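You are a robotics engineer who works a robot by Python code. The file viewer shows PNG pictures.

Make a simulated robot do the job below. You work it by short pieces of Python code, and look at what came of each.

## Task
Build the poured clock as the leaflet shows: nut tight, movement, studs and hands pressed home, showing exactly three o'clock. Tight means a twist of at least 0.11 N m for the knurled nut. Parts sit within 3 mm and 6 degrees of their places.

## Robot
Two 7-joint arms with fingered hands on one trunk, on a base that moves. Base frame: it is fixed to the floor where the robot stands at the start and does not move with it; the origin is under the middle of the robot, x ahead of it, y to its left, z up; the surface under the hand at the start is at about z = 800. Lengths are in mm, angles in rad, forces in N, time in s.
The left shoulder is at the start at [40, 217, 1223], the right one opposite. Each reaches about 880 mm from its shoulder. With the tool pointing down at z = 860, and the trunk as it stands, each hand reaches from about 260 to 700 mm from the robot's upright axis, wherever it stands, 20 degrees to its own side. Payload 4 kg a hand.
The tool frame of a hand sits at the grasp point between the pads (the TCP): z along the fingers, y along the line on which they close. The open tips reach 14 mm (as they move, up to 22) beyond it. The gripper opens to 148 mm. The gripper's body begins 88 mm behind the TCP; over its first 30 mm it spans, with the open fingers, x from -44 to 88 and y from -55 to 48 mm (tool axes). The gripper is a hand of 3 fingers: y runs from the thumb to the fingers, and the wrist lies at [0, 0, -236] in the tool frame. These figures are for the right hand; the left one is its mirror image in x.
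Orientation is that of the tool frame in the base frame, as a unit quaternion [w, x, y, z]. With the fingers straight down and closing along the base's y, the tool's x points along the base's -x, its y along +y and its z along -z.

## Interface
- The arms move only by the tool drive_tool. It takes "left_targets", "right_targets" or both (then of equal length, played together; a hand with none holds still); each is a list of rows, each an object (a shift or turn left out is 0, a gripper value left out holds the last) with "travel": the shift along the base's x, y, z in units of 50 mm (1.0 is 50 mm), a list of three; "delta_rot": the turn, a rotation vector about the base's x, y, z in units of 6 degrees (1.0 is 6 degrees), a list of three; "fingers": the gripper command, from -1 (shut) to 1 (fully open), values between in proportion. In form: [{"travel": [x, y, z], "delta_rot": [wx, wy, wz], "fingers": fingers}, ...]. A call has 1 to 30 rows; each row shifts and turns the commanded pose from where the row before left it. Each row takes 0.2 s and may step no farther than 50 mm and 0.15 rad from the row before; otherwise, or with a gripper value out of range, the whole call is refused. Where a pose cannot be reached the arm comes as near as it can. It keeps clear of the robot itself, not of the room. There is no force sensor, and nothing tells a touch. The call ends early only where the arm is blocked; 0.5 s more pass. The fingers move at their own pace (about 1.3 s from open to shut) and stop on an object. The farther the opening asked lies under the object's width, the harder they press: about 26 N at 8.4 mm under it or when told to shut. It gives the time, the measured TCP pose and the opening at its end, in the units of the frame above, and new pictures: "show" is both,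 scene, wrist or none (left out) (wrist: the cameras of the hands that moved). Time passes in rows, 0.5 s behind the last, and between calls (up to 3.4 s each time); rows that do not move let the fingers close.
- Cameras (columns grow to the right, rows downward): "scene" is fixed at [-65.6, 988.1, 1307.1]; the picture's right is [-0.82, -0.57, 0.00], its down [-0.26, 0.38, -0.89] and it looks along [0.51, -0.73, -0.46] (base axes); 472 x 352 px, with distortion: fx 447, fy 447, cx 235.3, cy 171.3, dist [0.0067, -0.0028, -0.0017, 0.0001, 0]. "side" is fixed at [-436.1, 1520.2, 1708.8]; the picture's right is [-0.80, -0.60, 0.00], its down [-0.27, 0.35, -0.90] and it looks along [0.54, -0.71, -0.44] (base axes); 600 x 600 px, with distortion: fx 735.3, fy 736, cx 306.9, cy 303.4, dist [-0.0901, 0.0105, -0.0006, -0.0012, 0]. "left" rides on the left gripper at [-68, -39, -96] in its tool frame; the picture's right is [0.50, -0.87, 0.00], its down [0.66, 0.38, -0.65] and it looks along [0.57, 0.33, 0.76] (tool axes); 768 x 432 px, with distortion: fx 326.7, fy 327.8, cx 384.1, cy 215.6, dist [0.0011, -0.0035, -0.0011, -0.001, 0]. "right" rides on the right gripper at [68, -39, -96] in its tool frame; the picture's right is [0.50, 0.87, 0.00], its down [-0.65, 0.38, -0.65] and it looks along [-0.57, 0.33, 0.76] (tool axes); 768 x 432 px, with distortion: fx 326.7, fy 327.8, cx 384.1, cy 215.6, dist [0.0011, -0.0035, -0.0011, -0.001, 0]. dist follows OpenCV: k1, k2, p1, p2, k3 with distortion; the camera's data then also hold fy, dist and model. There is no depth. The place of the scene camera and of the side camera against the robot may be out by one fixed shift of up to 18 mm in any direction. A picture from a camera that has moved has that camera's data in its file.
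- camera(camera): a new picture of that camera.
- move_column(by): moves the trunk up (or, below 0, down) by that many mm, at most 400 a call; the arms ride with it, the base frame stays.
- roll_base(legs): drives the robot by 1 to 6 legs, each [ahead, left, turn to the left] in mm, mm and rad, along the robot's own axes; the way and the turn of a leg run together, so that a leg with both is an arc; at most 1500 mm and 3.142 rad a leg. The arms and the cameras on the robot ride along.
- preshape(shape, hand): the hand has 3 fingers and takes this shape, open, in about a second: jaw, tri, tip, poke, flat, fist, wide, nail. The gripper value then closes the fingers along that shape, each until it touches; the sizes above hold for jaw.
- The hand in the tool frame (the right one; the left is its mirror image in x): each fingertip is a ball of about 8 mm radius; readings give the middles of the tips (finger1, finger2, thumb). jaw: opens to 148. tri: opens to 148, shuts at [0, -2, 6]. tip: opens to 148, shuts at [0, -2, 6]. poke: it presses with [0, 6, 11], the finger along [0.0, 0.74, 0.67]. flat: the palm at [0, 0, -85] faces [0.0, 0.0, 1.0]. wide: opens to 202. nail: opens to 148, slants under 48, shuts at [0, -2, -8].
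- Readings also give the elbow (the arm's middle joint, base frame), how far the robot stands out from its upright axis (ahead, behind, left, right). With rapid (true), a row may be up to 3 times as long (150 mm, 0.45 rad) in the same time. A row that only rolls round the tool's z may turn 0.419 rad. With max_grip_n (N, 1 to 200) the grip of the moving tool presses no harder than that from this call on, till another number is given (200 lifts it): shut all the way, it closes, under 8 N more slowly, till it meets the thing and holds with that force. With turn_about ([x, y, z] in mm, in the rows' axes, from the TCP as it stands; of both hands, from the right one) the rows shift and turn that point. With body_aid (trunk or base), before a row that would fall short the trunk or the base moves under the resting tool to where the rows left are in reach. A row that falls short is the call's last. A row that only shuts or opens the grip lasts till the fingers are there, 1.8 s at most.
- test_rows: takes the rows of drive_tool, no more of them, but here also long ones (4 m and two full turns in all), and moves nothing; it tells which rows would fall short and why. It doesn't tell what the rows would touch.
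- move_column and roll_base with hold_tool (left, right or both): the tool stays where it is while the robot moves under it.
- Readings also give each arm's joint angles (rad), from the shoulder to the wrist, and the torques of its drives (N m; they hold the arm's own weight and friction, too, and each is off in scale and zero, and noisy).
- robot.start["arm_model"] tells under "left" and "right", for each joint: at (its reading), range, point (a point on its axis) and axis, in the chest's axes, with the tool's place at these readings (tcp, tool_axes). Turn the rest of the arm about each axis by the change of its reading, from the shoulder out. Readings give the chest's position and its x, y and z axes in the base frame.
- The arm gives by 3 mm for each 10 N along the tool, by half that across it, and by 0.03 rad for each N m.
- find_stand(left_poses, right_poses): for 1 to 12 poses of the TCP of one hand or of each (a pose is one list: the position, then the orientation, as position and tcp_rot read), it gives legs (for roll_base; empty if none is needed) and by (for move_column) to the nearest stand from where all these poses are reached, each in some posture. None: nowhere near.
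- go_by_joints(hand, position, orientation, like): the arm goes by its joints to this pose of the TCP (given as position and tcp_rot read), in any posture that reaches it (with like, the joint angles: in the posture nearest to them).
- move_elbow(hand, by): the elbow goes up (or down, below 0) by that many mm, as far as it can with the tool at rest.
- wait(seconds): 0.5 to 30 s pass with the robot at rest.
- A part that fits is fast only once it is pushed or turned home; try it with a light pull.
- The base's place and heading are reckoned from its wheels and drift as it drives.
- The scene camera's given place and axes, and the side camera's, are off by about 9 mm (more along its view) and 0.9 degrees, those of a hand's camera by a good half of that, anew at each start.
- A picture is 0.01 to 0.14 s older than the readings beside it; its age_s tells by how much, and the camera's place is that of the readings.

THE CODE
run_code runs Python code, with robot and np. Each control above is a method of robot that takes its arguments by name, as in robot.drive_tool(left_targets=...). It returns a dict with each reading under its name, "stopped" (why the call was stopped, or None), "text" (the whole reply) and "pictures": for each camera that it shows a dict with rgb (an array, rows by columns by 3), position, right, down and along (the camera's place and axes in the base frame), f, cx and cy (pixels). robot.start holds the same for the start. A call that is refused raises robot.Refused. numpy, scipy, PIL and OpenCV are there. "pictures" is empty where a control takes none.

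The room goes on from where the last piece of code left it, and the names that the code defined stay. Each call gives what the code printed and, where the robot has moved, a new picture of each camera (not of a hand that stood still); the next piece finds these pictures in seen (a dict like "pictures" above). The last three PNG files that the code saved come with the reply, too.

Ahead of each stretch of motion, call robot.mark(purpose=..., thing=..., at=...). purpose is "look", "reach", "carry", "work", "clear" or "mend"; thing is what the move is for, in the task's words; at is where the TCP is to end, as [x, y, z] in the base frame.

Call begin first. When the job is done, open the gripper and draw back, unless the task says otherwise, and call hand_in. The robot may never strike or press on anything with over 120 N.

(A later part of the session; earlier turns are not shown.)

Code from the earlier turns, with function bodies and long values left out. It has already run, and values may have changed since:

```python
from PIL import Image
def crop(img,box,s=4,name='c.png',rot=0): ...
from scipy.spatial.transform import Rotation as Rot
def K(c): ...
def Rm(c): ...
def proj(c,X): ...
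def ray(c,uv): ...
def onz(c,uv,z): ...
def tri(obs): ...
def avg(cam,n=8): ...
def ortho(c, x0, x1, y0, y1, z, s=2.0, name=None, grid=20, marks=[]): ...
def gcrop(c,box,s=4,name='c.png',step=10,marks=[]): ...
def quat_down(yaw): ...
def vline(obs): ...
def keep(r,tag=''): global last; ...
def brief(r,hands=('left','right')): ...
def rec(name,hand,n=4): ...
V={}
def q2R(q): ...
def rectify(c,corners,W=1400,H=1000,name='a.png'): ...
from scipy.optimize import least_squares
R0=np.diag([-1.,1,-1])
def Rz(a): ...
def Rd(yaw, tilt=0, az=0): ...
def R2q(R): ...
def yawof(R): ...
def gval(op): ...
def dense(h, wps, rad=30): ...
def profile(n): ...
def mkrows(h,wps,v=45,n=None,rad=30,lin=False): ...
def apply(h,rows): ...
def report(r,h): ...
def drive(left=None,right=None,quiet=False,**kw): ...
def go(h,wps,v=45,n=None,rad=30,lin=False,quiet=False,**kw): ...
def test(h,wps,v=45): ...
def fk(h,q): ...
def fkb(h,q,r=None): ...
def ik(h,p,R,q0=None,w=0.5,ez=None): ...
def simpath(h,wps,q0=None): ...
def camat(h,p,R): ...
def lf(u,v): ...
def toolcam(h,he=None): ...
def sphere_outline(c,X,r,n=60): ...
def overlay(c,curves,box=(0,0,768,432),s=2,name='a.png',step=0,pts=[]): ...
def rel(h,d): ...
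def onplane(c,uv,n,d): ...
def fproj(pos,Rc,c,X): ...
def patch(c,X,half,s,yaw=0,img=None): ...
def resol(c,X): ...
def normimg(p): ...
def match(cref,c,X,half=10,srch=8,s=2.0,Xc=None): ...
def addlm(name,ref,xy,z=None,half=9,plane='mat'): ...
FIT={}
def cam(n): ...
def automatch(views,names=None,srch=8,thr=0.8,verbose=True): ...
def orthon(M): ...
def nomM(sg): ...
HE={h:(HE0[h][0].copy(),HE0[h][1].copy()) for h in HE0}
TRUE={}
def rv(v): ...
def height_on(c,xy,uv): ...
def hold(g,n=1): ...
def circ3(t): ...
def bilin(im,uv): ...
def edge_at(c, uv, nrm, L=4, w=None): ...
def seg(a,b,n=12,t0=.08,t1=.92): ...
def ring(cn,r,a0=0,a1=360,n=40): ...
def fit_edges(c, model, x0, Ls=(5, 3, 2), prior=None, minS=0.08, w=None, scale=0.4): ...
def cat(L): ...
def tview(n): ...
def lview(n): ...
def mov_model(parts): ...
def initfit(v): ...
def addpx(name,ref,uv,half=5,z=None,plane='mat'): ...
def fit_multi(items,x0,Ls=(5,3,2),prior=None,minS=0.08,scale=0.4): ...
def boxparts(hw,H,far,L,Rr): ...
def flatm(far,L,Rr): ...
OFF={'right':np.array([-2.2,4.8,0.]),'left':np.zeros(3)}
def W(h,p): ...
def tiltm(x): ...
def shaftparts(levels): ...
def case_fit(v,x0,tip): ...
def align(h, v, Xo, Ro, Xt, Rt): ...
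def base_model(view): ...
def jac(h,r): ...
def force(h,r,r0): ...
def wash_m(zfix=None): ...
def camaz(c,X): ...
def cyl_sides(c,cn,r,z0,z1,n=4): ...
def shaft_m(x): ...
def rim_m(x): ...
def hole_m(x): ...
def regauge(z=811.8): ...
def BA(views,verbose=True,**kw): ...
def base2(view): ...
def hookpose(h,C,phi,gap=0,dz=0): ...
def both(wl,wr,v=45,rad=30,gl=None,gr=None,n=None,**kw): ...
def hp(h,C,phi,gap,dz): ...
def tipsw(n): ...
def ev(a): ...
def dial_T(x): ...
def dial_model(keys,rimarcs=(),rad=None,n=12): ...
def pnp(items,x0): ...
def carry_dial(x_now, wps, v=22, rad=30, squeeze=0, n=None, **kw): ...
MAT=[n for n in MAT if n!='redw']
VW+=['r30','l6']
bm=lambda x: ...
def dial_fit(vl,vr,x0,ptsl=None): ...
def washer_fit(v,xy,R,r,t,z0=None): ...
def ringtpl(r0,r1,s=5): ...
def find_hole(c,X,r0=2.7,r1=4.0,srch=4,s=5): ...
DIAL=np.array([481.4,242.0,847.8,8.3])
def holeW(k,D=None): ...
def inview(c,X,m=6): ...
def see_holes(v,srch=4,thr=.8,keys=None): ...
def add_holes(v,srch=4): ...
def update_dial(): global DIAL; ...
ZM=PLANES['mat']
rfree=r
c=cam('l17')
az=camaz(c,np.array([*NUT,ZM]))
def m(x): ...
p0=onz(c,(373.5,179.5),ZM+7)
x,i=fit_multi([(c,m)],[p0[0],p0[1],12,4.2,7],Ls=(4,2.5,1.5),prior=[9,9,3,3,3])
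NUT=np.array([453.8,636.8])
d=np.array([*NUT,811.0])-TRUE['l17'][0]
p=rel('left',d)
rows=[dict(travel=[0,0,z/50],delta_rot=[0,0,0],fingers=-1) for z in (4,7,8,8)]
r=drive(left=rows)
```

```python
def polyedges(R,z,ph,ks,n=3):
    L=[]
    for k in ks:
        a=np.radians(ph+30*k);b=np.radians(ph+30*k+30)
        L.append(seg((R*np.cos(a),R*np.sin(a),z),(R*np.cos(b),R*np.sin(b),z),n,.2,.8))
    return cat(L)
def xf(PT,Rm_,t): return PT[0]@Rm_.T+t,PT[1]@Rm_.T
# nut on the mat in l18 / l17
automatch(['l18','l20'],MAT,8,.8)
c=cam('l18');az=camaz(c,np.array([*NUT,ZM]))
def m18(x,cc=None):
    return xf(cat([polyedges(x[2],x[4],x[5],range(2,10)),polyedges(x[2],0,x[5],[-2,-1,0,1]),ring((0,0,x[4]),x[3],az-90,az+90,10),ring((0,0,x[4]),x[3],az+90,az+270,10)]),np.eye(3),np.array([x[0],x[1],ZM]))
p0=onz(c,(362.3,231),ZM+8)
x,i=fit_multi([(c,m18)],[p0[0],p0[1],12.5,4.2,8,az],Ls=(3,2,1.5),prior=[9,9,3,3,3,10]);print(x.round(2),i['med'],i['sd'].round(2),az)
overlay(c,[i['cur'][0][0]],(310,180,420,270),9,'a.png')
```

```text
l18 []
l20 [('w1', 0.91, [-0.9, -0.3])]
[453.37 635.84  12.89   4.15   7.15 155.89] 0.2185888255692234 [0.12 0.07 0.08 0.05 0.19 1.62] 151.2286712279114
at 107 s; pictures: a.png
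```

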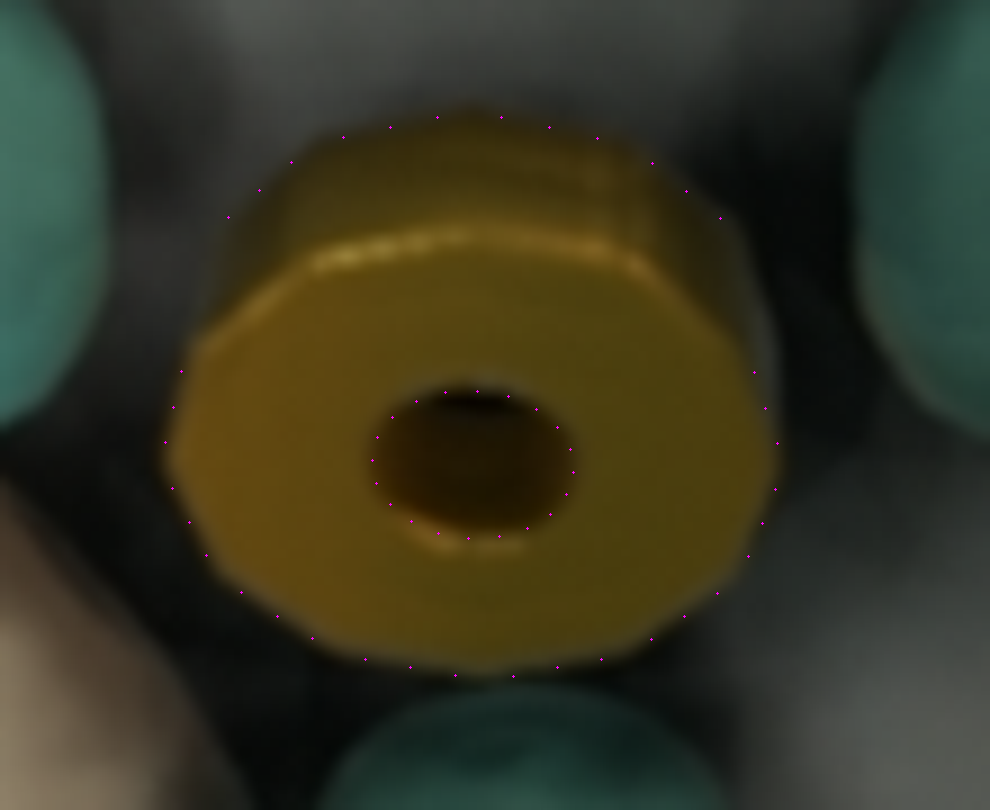

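```python
def lcam(v):
    h=V[v]['hand'];t,M=HE[h];c=dict(V[v]);A=M@R0.T
    c.update(position=R0@t,right=A[0],down=A[1],along=A[2]);return c
def nutfit(v,x0=None,name=None):
    c=lcam(v);az=camaz(c,np.zeros(3))
    def m(x):
        return xf(cat([polyedges(12.9,0,x[5],[3,4,7,8],4),polyedges(12.9,-7.4,x[5],[-1,0],5),ring((0,0,0),4.15,az-90,az+90,10),ring((0,0,0),4.15,az+90,az+270,10)]),Rot.from_rotvec(np.radians([x[3],x[4],0])).as_matrix(),x[:3])
    p0=onz(c,(366.5,232),7)
    x,i=fit_multi([(c,m)],x0 if x0 is not None else [*p0,0,0,az],Ls=(3,2,1.5),prior=[9,9,2,5,5,10]);print(v,x.round(2),round(i['med'],2),i['sd'].round(2),az)
    return x,overlay(c,[i['cur'][0][0]],(320,185,415,270),7,name)
x19,a=nutfit('l19');x20,b=nutfit('l20');Image.fromarray(np.hstack([a,b])).save('a.png')
for v in('l18','l19','l20'):
    cc,rr=circ3(V[v]['tips']);print(v,cc,rr,R0@np.r_[cc,0])
for z in (5,6,7,8): print(z,onz(lcam('l20'),(366.6,231.6),z))
```

```text
l19 [-2.000e-02 -2.400e-01  7.700e+00  1.330e+00  3.400e-01 -3.376e+01] 0.17 [0.28 0.2  0.37 0.84 0.88 1.69] -34.615340415135506
l20 [ -1.73   0.83   4.48  -0.55  -1.23 -30.56] 0.18 [0.34 0.22 0.47 0.92 0.98 1.64] -34.615340415135506
l18 [-0.35856244  0.14057648] 25.842832126122936 [0.35856244 0.14057648 0.        ]
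l19 [-0.44415191 -1.71139353] 18.49180926249824 [ 0.44415191 -1.71139353  0.        ]
l20 [-0.98437987 -1.54274923] 18.678199431694864 [ 0.98437987 -1.54274923  0.        ]
5 [-1.22854577  0.3357221   5.        ]
6 [-0.46044527 -0.18884749  6.        ]
7 [ 0.30765523 -0.71341709  7.        ]
8 [ 1.07575573 -1.23798668  8.        ]
at 107 s; pictures: a.png
```

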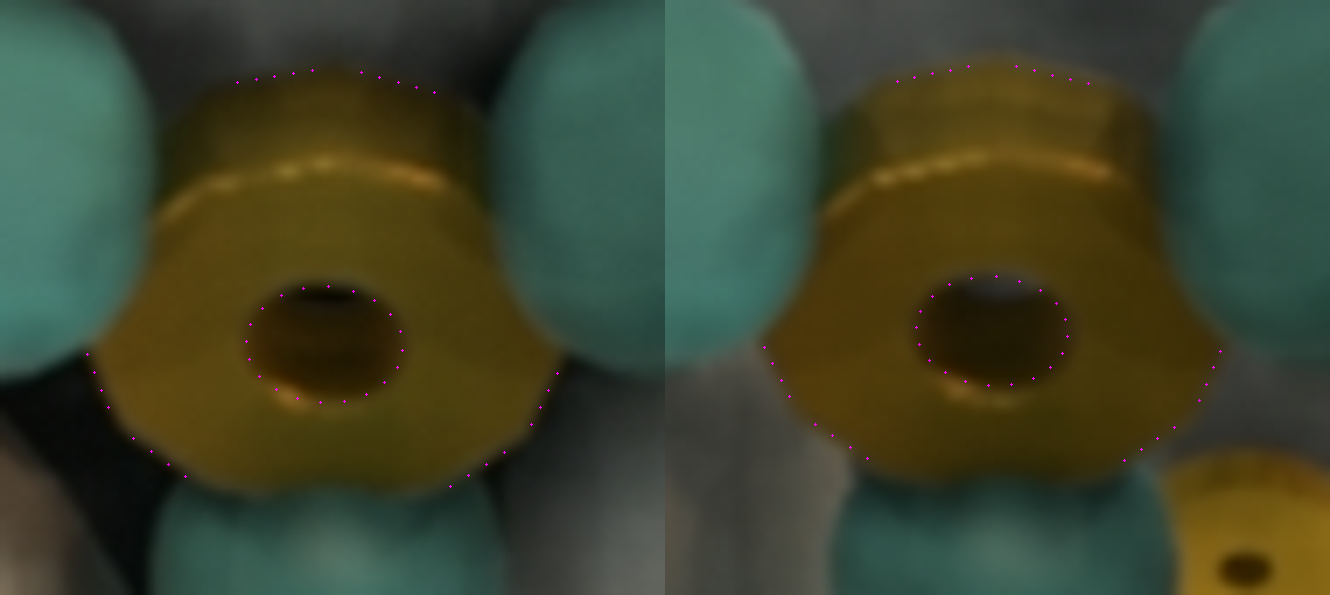

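```python
OFF['left']=np.array([-3.8,3.6,-1.0])
C=np.array(DIAL[:2]);print(DIAL)
wps=[(rel('left',[0,0,62]),Rd(186),-1),(W('left',[C[0]-2,C[1]+45,900]),Rd(220),-1),(W('left',[*C,885]),Rd(220),-1)]
robot.mark(purpose='carry',thing='knurled nut',at=[481.35,242.06,885])
r=go('left',wps,v=45);rfree=r
rec('l21','left',4);initfit('l21')
Image.fromarray(V['l21']['rgb']).resize((1536,864),Image.BICUBIC).save('a.png')
```

```text
[481.34929075 242.05629779 848.27827831   8.13047763]
left t 110.7 stop None pos [483.  242.4 885.3] err [-2.1  3.9 -0.7] roterr deg [ 0.03  0.25 -0.23] yaw -140.2 open 22.0 
   tips [[-16.2, 7.5, -8.5], [15.0, 8.5, -8.5], [0.9, -19.9, -8.2]] q [1.225, -0.016, -1.41, 1.435, -2.628, 2.054, 2.707] elbow [332.2, 491.2, 1104.5] 
   tau [17.65, -1.5, 6.73, 1.85, 0.09, -0.11, -0.11] chest [18.8, 201.9, 1223.4]
at 111 s; pictures: scene, left, side, a.png
```

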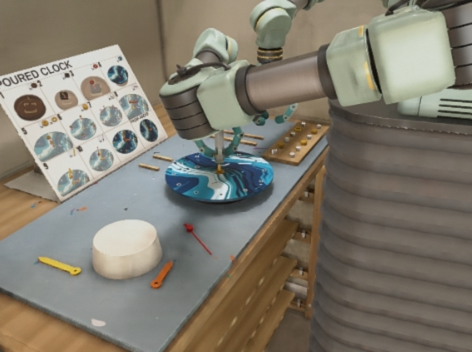

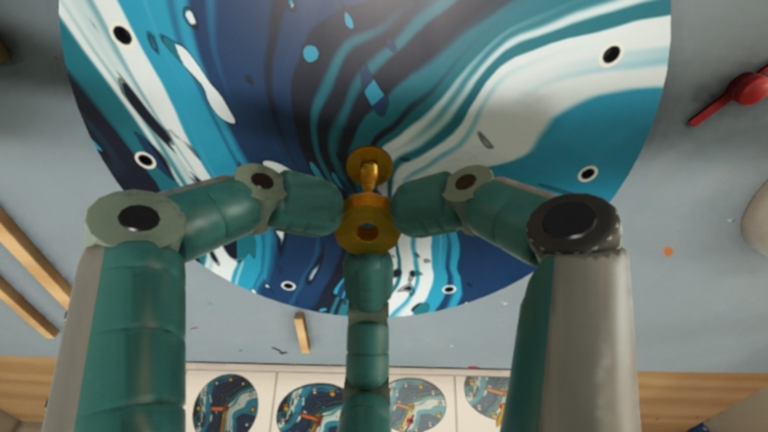

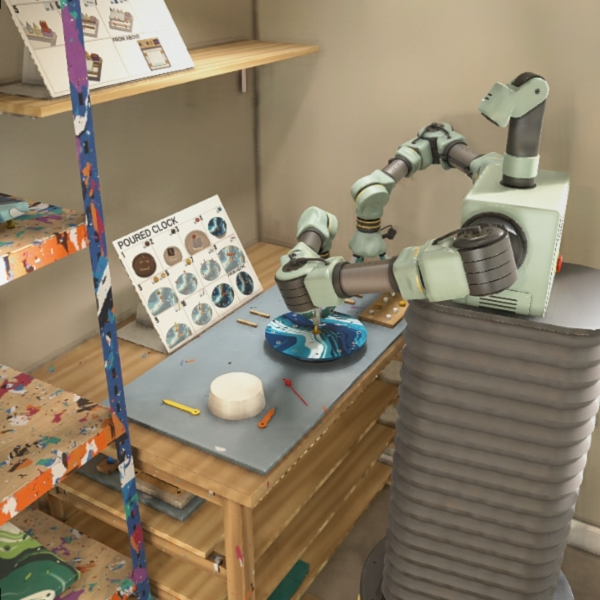

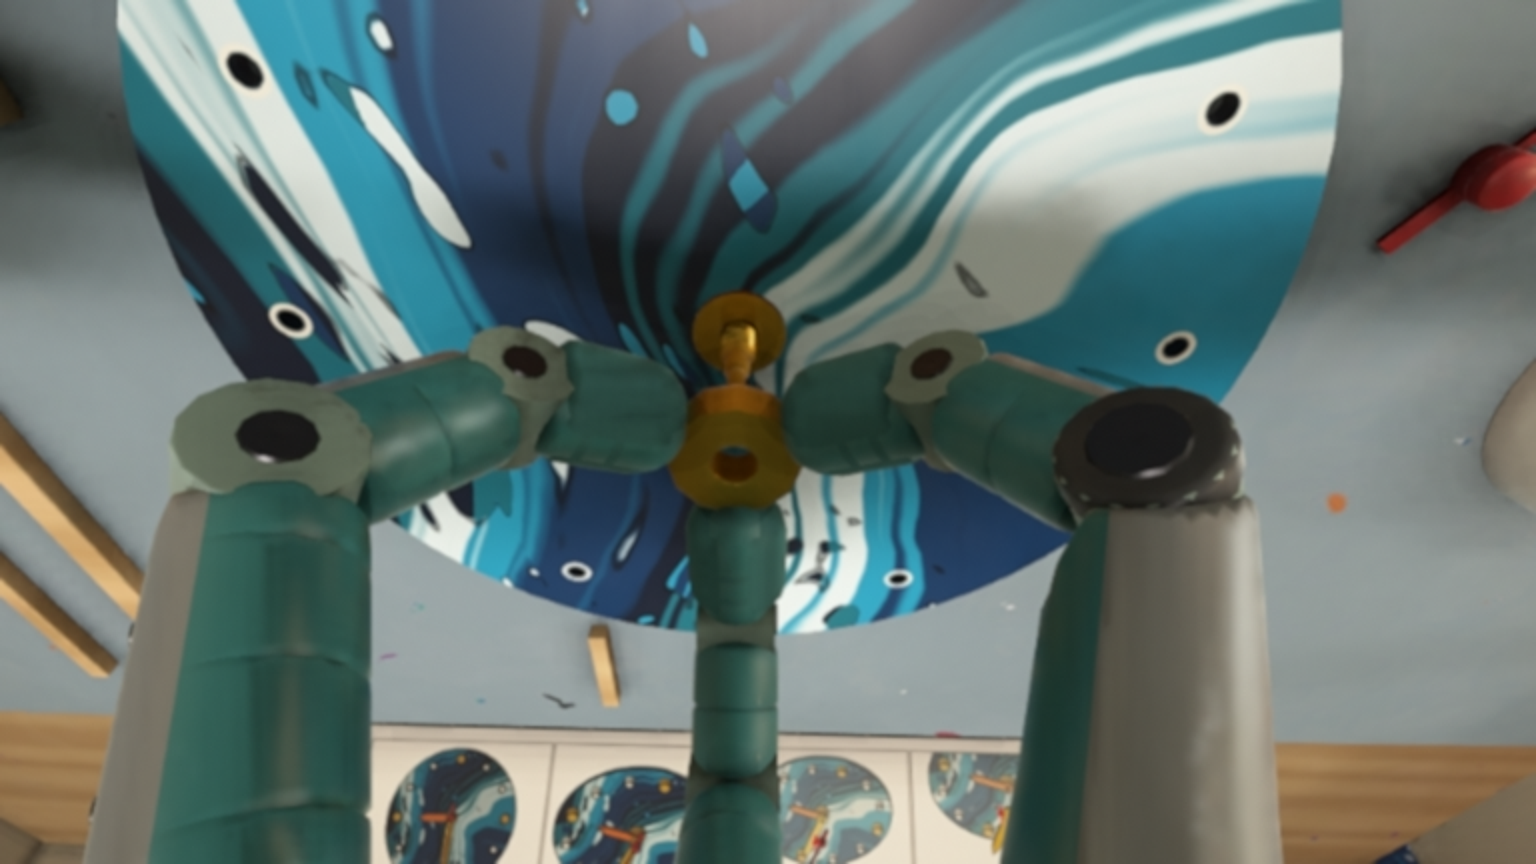

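```python
print(add_holes('l21',5));automatch(['l21'],MAT,8,.8);VW.append('l21');BA(VW,verbose=2);update_dial()
def locate(v,srch=5,verbose=True,keys=None):
    # tool pose relative to the dial as known (DIAL), from the holes seen
    h=V[v]['hand'];t,M=HE[h]
    if v not in TRUE: initfit(v)
    p0,R0_=TRUE[v]
    for it in range(2):
        o=see_holes(v,srch if it==0 else 2,keys=keys)
        if len(o)<2: print('few holes',list(o));return None
        X=np.array([holeW(k) for k in o]);U=np.array([o[k][0] for k in o])
        def pose(x): return p0+x[:3],Rot.from_rotvec(np.radians(x[3:])).as_matrix()@R0_
        def f(x):
            p,R=pose(x);return np.r_[((fproj(p+R@t,M@R.T,V[v],X)-U)/.2).ravel(),x[:3]/4,x[3:5]/.25,x[5]/3]
        s=least_squares(f,np.zeros(6),loss='soft_l1');p,R=pose(s.x);FIT[v]=(p+R@t,M@R.T);TRUE[v]=(p,R)
    if verbose: print(v,'holes',list(o),'tcp',p.round(2),'rel',(p-DIAL[:3]).round(2),'corr',s.x.round(2),'res %.2f'%(np.abs(s.fun[:-6]).max()*.2),'yaw %.2f'%yawof(R),'tilt',np.degrees(R[:2,2]).round(2))
    return p,R
print(TRUE['l21'][0],yawof(TRUE['l21'][1]))
x21,b=nutfit('l21',name='a.png')
def nutworld(v,xn):
    p,R=TRUE[v];return p+R@R0.T@xn
for z in (5,6,7):
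    q=onz(lcam('l21'),proj(lcam('l21'),x21[:3])[0],z);print(q,nutworld('l21',q)-DIAL[:3])
locate('l21')
c=cam('l21');overlay(c,[proj(c,ring((*DIAL[:2],849.7),11)[0]),proj(c,ring((*DIAL[:2],857.3),4)[0]),proj(c,ring((*DIAL[:2],849.7),4)[0]),proj(c,ring((*DIAL[:2],863.8),2.9)[0])],(325,135,415,265),8,'b.png')
```

```text
[1, 3, 4, 8, 9, 11]
l21 [('blk1', 0.98, [-1.4, 0.3]), ('blu1', 0.96, [-1.4, 0.1]), ('cy1', 0.9, [-0.9, 0.2]), ('w1', 0.98, [-1.4, -0.1]), ('w3', 0.98, [-1.7, -0.1]), ('pink', 0.85, [-3.6, -0.9])]
cost 142.9365262726442 n 1235 438
HE r [ 5.99 -2.24 -6.71  0.27 -0.27  0.37] +- [0.26 0.27 0.95 0.06 0.08 0.06]
HE l [-0.92 -8.25 -0.27 -1.28 -0.25  0.36] +- [0.36 0.37 1.   0.11 0.1  0.09]
stand [ 2.57 -1.38  0.66] {'mat': (np.float64(811.54), np.float64(0.94)), 'dial': (np.float64(862.77), np.float64(0.93)), 'face': (np.float64(847.97), np.float64(0.96))}
l17 [-1.51  0.69 -0.31  0.09 -0.11  0.12] 3 med 0.08 max 0.12  vs given [ 1.8 -0.3 -0.5]
l21 [-0.7  -0.12  0.05 -0.   -0.12  0.14] 12 med 0.09 max 0.71  vs given [ 1.5 -0.2  0.4]
DIAL [481.06 242.13 848.23   8.11] scale 0.9987 res 0.17
[482.30105069 242.27570865 885.34985386] -140.149410935345
l21 [  1.28  -1.41   8.71   0.54   0.05 -48.29] 0.33 [0.61 0.42 0.83 1.08 0.96 2.08] -34.43402191176949
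[-1.5843443   0.53155574  5.        ] [ 2.81429713  0.75249517 42.11238878]
[-0.81239209  0.00838799  6.        ] [ 1.88964518  0.65901159 43.1153316 ]
[-0.04043988 -0.51477976  7.        ] [ 0.96499323  0.56552801 44.11827441]
l21 holes [1, 3, 4, 8, 9, 11] tcp [482.2  242.22 885.52] rel [ 1.14  0.09 37.29] corr [-0.1  -0.06  0.17 -0.01  0.02  0.04] res 0.19 yaw -140.11 tilt [-0.2   0.01]
at 111 s; pictures: a.png, b.png
```

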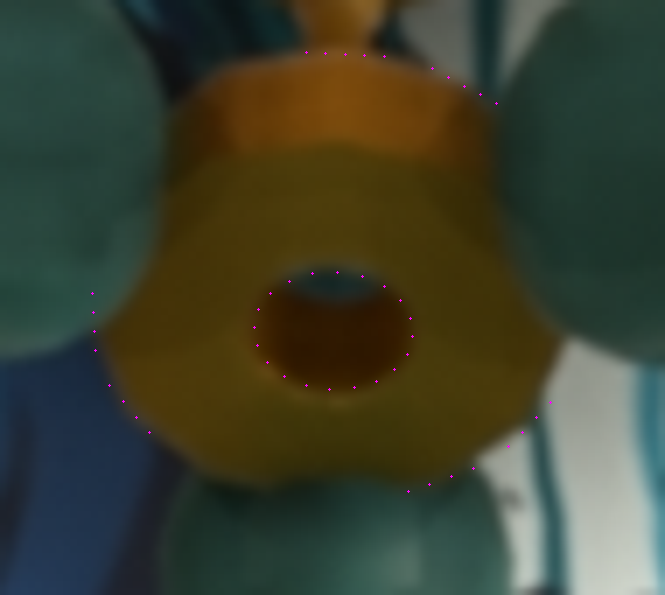

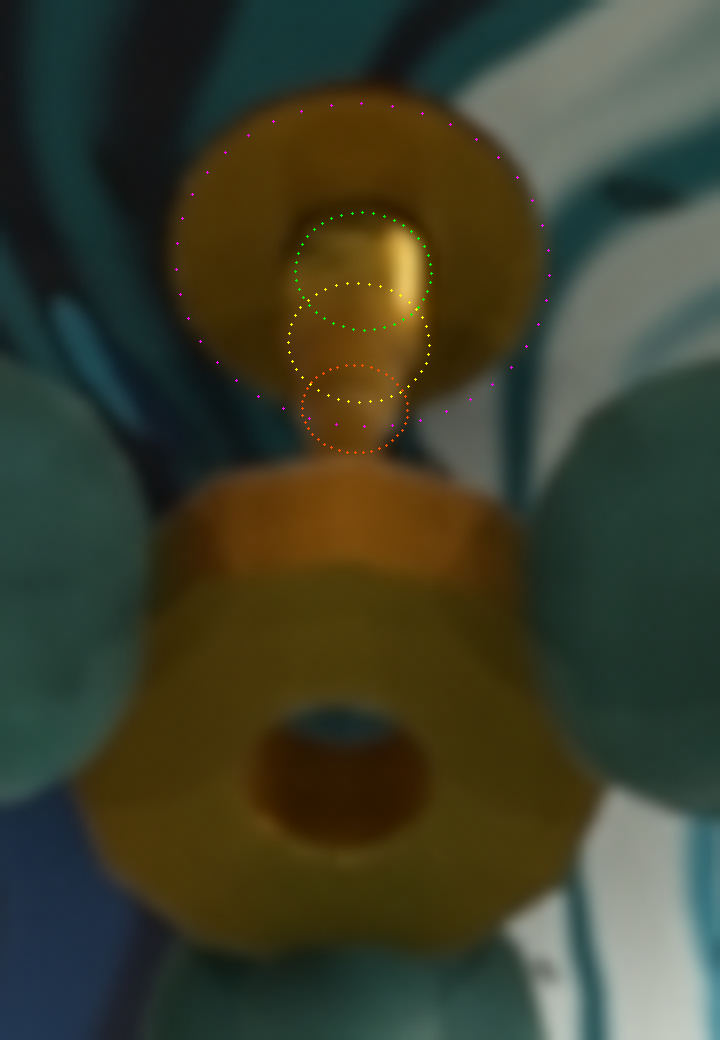

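```python
p=rel('left',[-1.6,-0.7,861.5-885.5])
robot.mark(purpose='carry',thing='knurled nut',at=[481.1,242.1,858])
r=go('left',[(p+[0,0,14],None,None),(p,None,None)],v=6,rad=5)
print(force('left',r,rfree))
rec('l22','left',4);initfit('l22');locate('l22')
c=cam('l22');overlay(c,[proj(c,ring((*DIAL[:2],849.7),11)[0]),proj(c,ring((*DIAL[:2],869.8),2)[0]),proj(c,ring((*DIAL[:2],874.1),1)[0])],(320,165,415,275),8,'b.png')
gcrop(c,(320,165,415,275),8,'a.png',0)
```

```text
left t 112.4 stop None pos [481.  242.4 861.1] err [-2.5  4.6 -0.9] roterr deg [ 0.03  0.25 -0.23] yaw -140.2 open 22.4 
   tips [[-16.1, 9.6, -8.9], [16.1, 8.5, -7.9], [0.9, -19.9, -8.2]] q [1.182, -0.016, -1.424, 1.417, -2.649, 2.012, 2.714] elbow [328.1, 494.0, 1087.2] 
   tau [16.54, -2.43, 5.71, 1.81, 0.2, 0.25, -0.05] chest [19.0, 201.8, 1223.4]
[-1.3  0.5 -2. ]
l22 holes [1, 2, 4, 8, 11] tcp [480.19 242.35 860.98] rel [-0.87  0.22 12.75] corr [-0.32  0.08  0.07 -0.07  0.02  0.1 ] res 0.22 yaw -140.13 tilt [-0.18 -0.01]
at 112 s; pictures: scene, left, side, b.png, a.png
```

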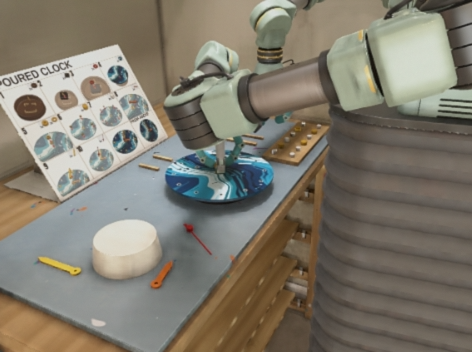

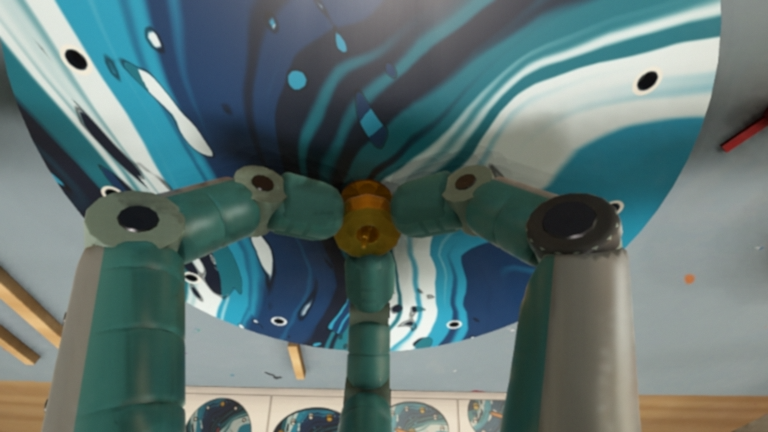

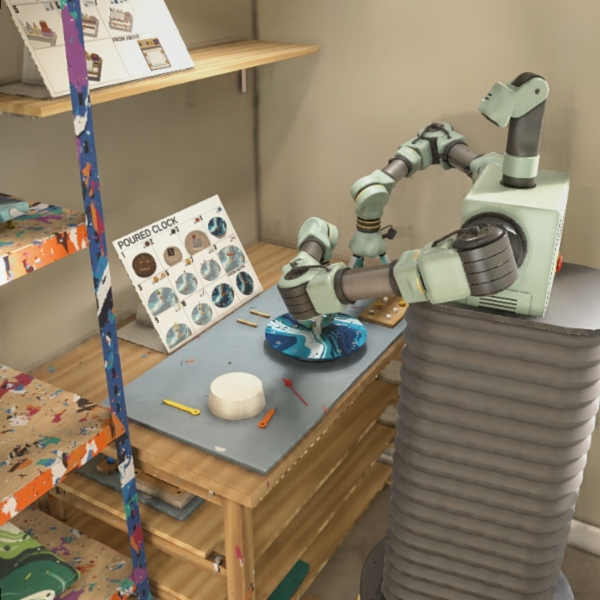

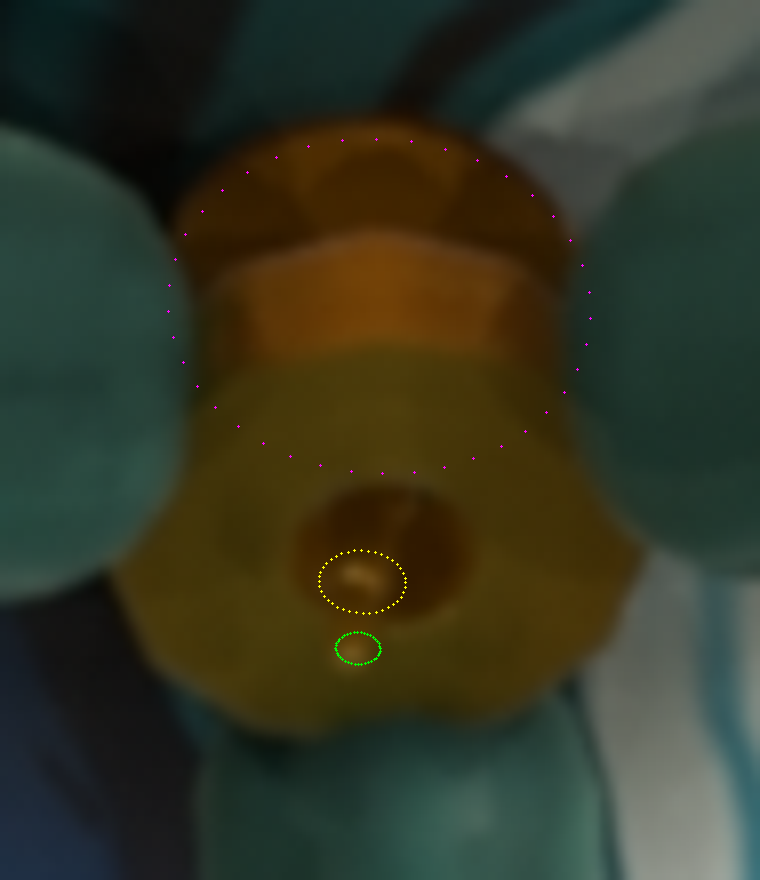

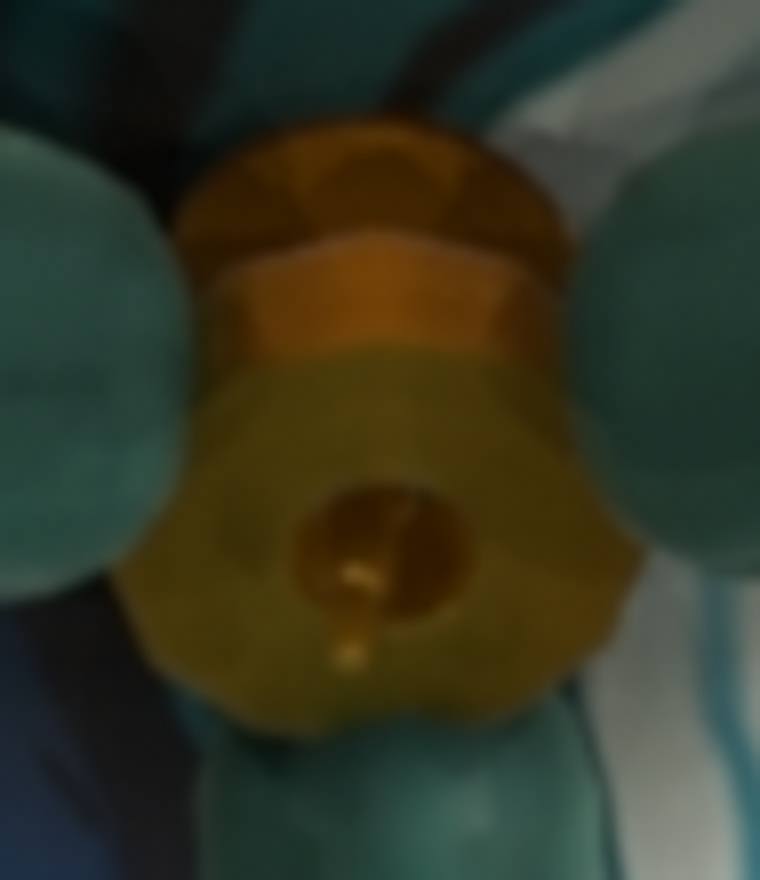

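```python
rfree=r
p=rel('left',[0.2,-1.3,-4.0])
robot.mark(purpose='carry',thing='knurled nut',at=[481.1,242.1,857.5])
r=go('left',[(p+[0,0,3.5],None,None),(p,None,None)],v=2,rad=1,max_grip_n=10)
print(force('left',r,rfree))
rec('l23','left',4);initfit('l23');locate('l23')
c=cam('l23');overlay(c,[proj(c,ring((*DIAL[:2],849.7),11)[0]),proj(c,ring((*DIAL[:2],869.8),2)[0]),proj(c,ring((*DIAL[:2],874.1),1)[0])],(320,165,415,275),8,'b.png')
im=gcrop(c,(320,165,415,275),8,None,0);Image.fromarray(np.clip(255*(im/255.*1.8)**.8,0,255).astype(np.uint8)).save('a.png')
```

```text
left t 113.3 stop None pos [479.7 240.3 857.7] err [-4.   3.8 -0.3] roterr deg [ 0.03  0.25 -0.23] yaw -140.2 open 22.1 
   tips [[-15.3, 7.6, -8.9], [14.9, 7.9, -9.3], [0.6, -19.0, -8.9]] q [1.176, -0.021, -1.426, 1.408, -2.651, 2.007, 2.714] elbow [321.0, 491.1, 1086.9] 
   tau [16.16, -3.0, 5.83, 1.88, 0.23, -0.02, -0.07] chest [18.8, 202.0, 1223.4]
[ 0.7 -1.5 -1. ]
l23 holes [1, 4, 8, 11] tcp [480.38 240.89 857.88] rel [-0.68 -1.24  9.65] corr [ 0.6   0.89  0.96 -0.11 -0.01  0.1 ] res 0.24 yaw -140.11 tilt [-0.22 -0.03]
at 113 s; pictures: scene, left, side, b.png, a.png
```

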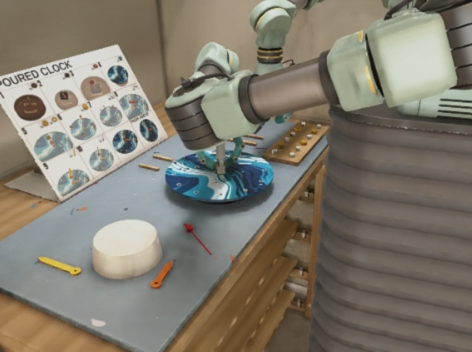

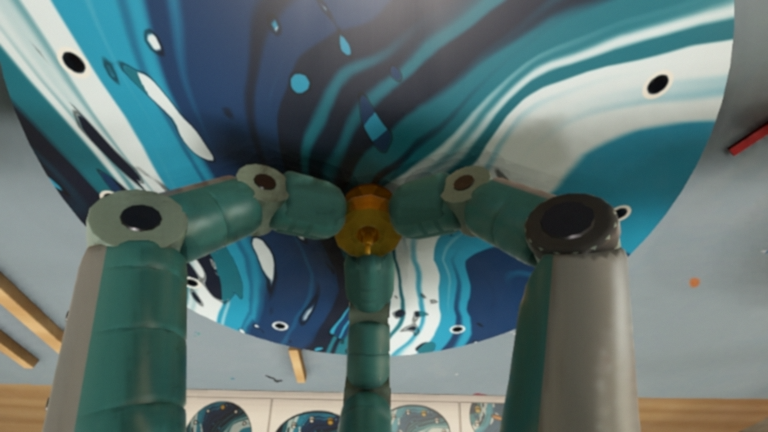

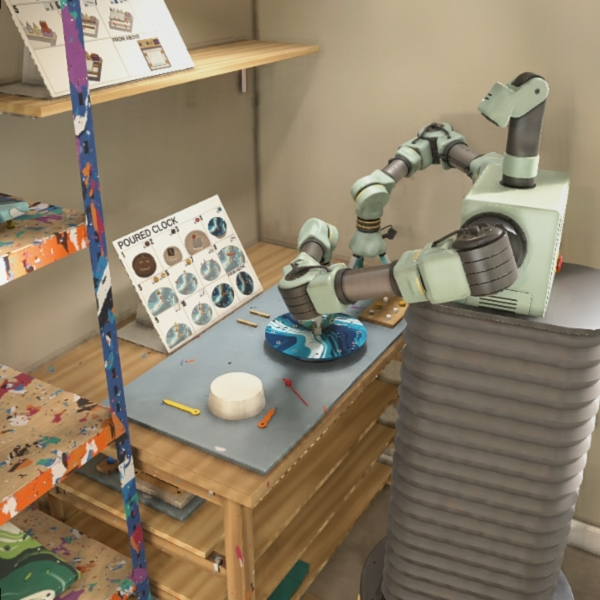

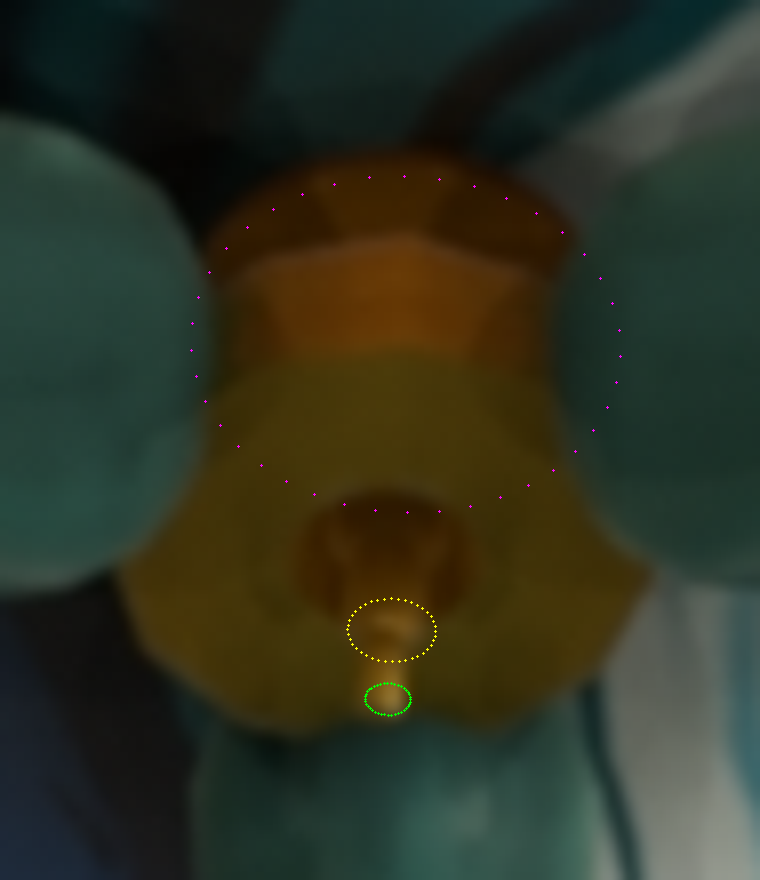

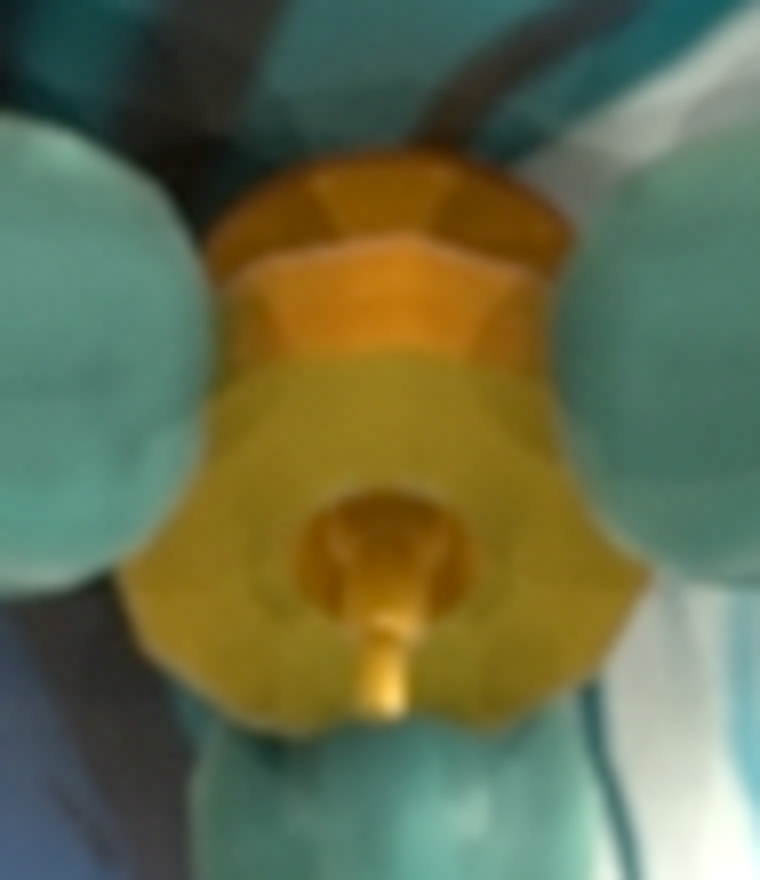

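```python
def turnrows(ang,dz,g=-1,step=16,piv=(0,0),ease=True):
    n=max(2,int(np.ceil(abs(ang)/step))+(1 if ease else 0))
    w=np.ones(n)
    if ease: w[0]=w[-1]=.5
    u=np.r_[0,np.cumsum(w)/w.sum()];piv=np.r_[piv,0.]
    P_=[piv-Rz(ang*a)@piv+[0,0,dz*a] for a in u]
    return [dict(travel=((P_[i+1]-P_[i])/50).tolist(),delta_rot=[0,0,ang*(u[i+1]-u[i])/6],fingers=g) for i in range(n)]
def enh(c,box,s,name=None,k=1.8):
    im=gcrop(c,box,s,None,0);im=np.clip(255*(im/255.*k)**.8,0,255).astype(np.uint8)
    if name: Image.fromarray(im).save(name)
    return im
def holecentre(v,z0):
    # nut's top hole: fit its height along the shaft axis and the sideways offset
    c=cam(v);az=camaz(c,DIAL[:3]);side=np.array([-np.sin(np.radians(az)),np.cos(np.radians(az))])
    def m(x):
        cn=(*(DIAL[:2]+side*x[1]),x[0]);return cat([ring(cn,x[2],az-125,az+125,24)])
    x,i=fit_multi([(c,m)],[z0,0,4.2],Ls=(3,2,1.5),prior=[3,2,.15],minS=.03);print(v,'nut top z, side, r',x.round(2),round(i['med'],2));return x,i['cur'][0][0]
holecentre('l23',865.5)
robot.mark(purpose='work',thing='knurled nut',at=[481.1,242.1,856.5])
rows=[dict(travel=[0,0,-1.5/50],delta_rot=[0,0,0],fingers=-1)]+turnrows(-120,-0.6,piv=(0.6,0.9))
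try: r=drive(left=rows)
except robot.Refused as e: print('refused',e)
else:
    print(force('left',r,rfree))
    rec('l24','left',4);initfit('l24');locate('l24');x,cu=holecentre('l24',865)
    enh(cam('l24'),(320,165,415,275),8,'a.png');overlay(cam('l24'),[cu],(320,165,415,275),8,'b.png')
```

```text
l23 nut top z, side, r [8.6529e+02 4.0000e-01 4.4000e+00] 0.14
left t 115.9 stop None pos [480.3 243.3 854.5] err [-3.6  5.  -1.4] roterr deg [-0.15 -0.18  0.14] yaw 100.1 open 21.1 
   tips [[-14.7, 8.1, -9.3], [14.9, 7.9, -9.3], [0.6, -19.0, -8.9]] q [1.405, -0.021, -1.77, 1.412, -2.187, 1.599, 0.897] elbow [346.6, 494.4, 1156.0] 
   tau [18.85, -1.27, 6.63, 0.26, 0.1, 0.01, -0.09] chest [18.8, 202.0, 1223.6]
[1.5 0.6 3.2]
l24 holes [1, 3, 5, 8, 12] tcp [480.33 242.01 854.79] rel [-0.73 -0.12  6.56] corr [ 0.85 -0.17 -0.21  0.03  0.07  0.01] res 0.35 yaw 100.17 tilt [ 0.02 -0.05]
l24 nut top z, side, r [8.633e+02 1.000e-02 4.340e+00] 0.29
at 116 s; pictures: scene, left, side, a.png, b.png
```

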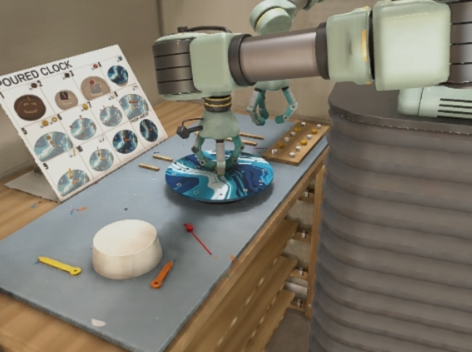

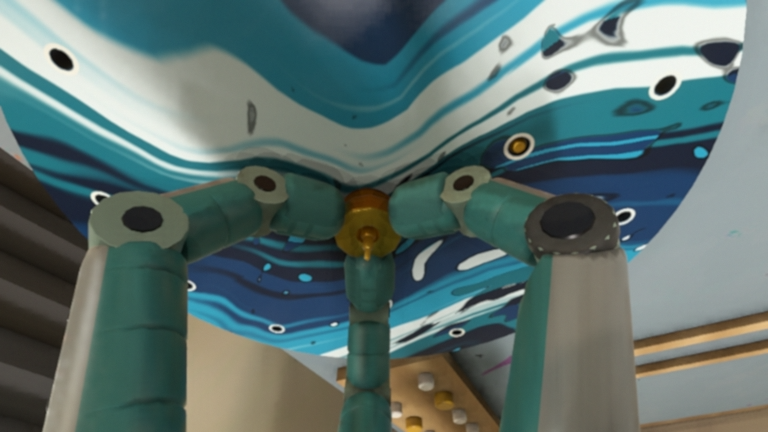

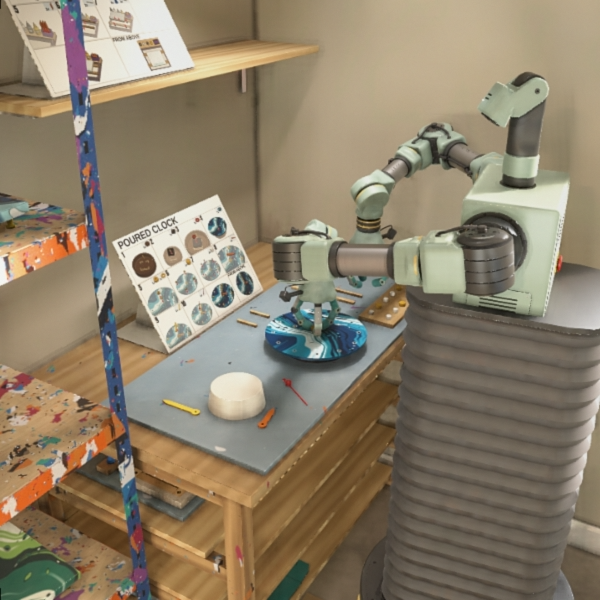

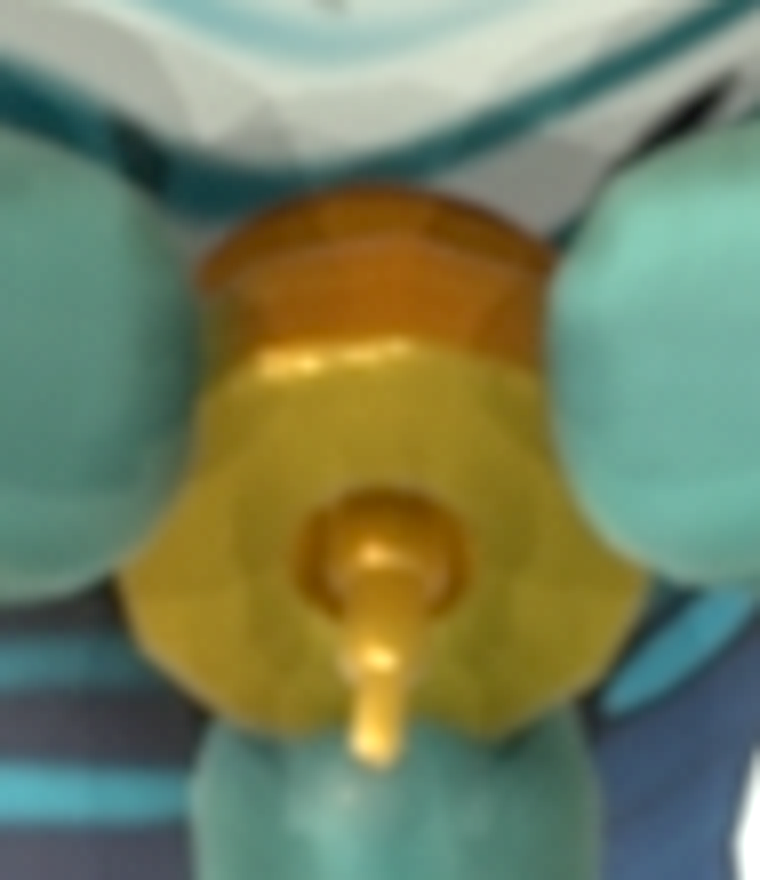

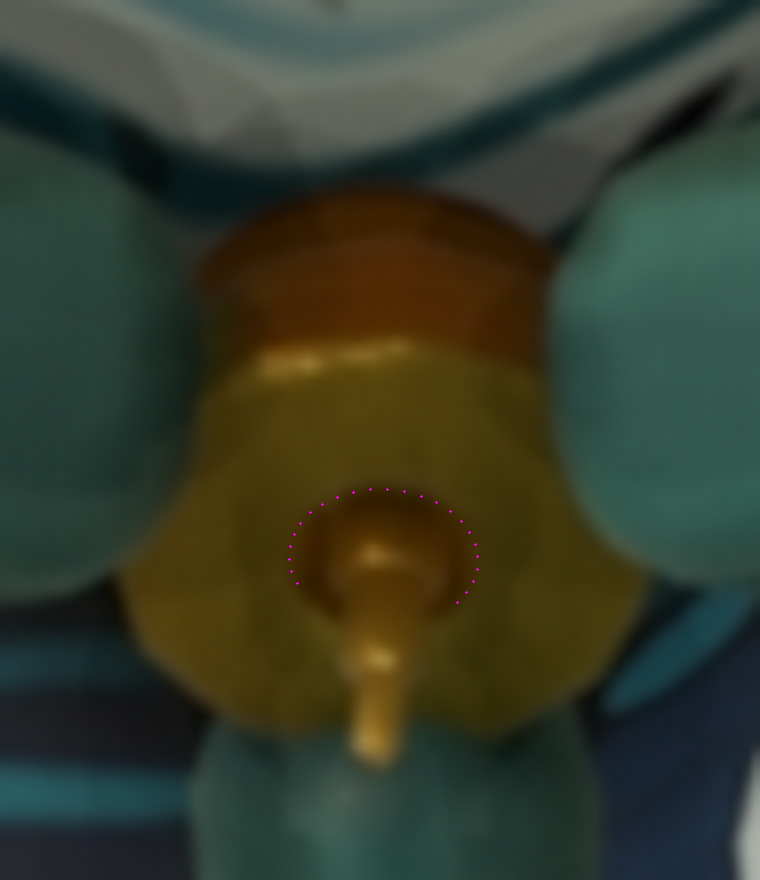

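```python
rfree=r
r=drive(left=[dict(travel=[0,0,-1.25/50],delta_rot=[0,0,0],fingers=-1)]*2)
print(force('left',r,rfree))
rec('l25','left',4);initfit('l25');locate('l25');x,cu=holecentre('l25',862)
Image.fromarray(np.hstack([enh(cam('l24'),(320,165,415,285),7),enh(cam('l25'),(320,165,415,285),7)])).save('a.png')
```

```text
left t 116.6 stop None pos [480.  241.8 851.7] err [-3.9  3.5 -1.7] roterr deg [-0.07 -0.09  0.23] yaw 100.2 open 21.2 
   tips [[-14.7, 8.1, -9.3], [15.3, 7.2, -9.3], [0.6, -19.0, -8.9]] q [1.4, -0.023, -1.772, 1.41, -2.189, 1.597, 0.901] elbow [344.1, 492.9, 1155.1] 
   tau [18.38, -0.96, 6.68, 0.76, -0.04, 0.0, 0.0] chest [18.9, 201.8, 1223.6]
[ 0.2 -0.  -0.3]
l25 holes [1, 3, 5, 8, 12] tcp [480.36 241.51 852.51] rel [-0.7  -0.62  4.28] corr [ 0.28 -0.35  0.36  0.11  0.1   0.12] res 0.29 yaw 100.40 tilt [0.01 0.05]
l25 nut top z, side, r [ 8.6203e+02 -8.0000e-02  4.2200e+00] 0.22
at 117 s; pictures: scene, side, a.png
```

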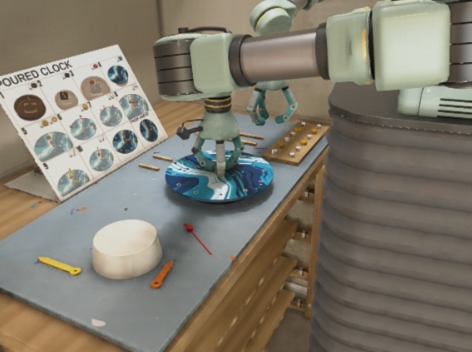

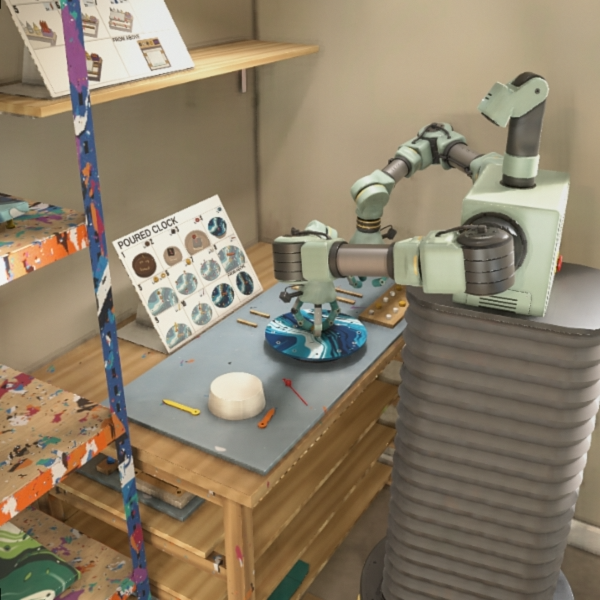

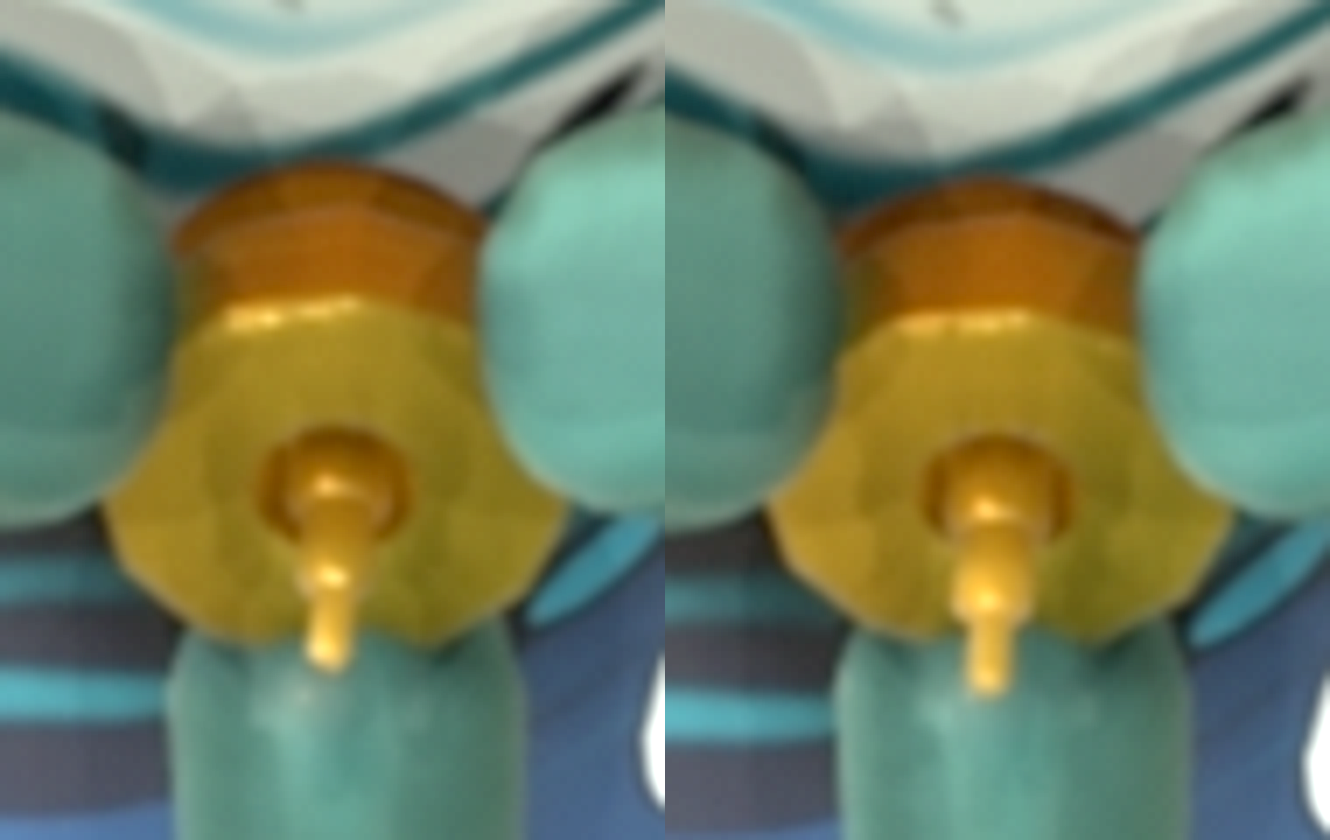

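```python
robot.mark(purpose='work',thing='knurled nut',at=[481.1,242.1,851])
print(robot.test_rows(left_targets=turnrows(-200,-1.5,step=20))['text'])
r=drive(left=turnrows(-200,-1.5,step=20,piv=(0.6,0.5)))
print(force('left',r,rfree))
rec('l26','left',4);initfit('l26');locate('l26');x,cu=holecentre('l26',861)
Image.fromarray(np.hstack([enh(cam('l25'),(320,165,415,285),7),enh(cam('l26'),(320,165,415,285),7)])).save('a.png')
```

```text
every row is in reach
left fingertips at the last pose, as now bent (base frame): [[486.0, 226.0, 860.0], [491.0, 256.0, 860.0], [462.0, 245.0, 860.0]]
left t 119.3 stop None pos [483.  241.  850.5] err [-2.2  1.9 -1.4] roterr deg [-0.    0.   -0.14] yaw -100.1 open 21.2 
   tips [[-15.6, 7.8, -9.7], [15.1, 8.3, -8.7], [0.6, -19.0, -8.9]] q [1.6, -0.098, -2.073, 1.401, -1.796, 1.253, -2.475] elbow [354.3, 473.0, 1215.3] 
   tau [17.49, 0.12, 5.23, -0.75, 0.25, 0.15, -0.1] chest [18.1, 202.6, 1221.4]
[ 0.   1.3 -3.1]
l26 holes [2, 7, 10, 11, 12] tcp [481.71 242.38 851.61] rel [0.65 0.25 3.37] corr [-0.59  1.09  0.81 -0.12 -0.08  0.19] res 0.21 yaw -99.93 tilt [ 0.1 -0.1]
l26 nut top z, side, r [8.6054e+02 4.3000e-01 4.0400e+00] 0.25
at 119 s; pictures: scene, left, side, a.png
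```

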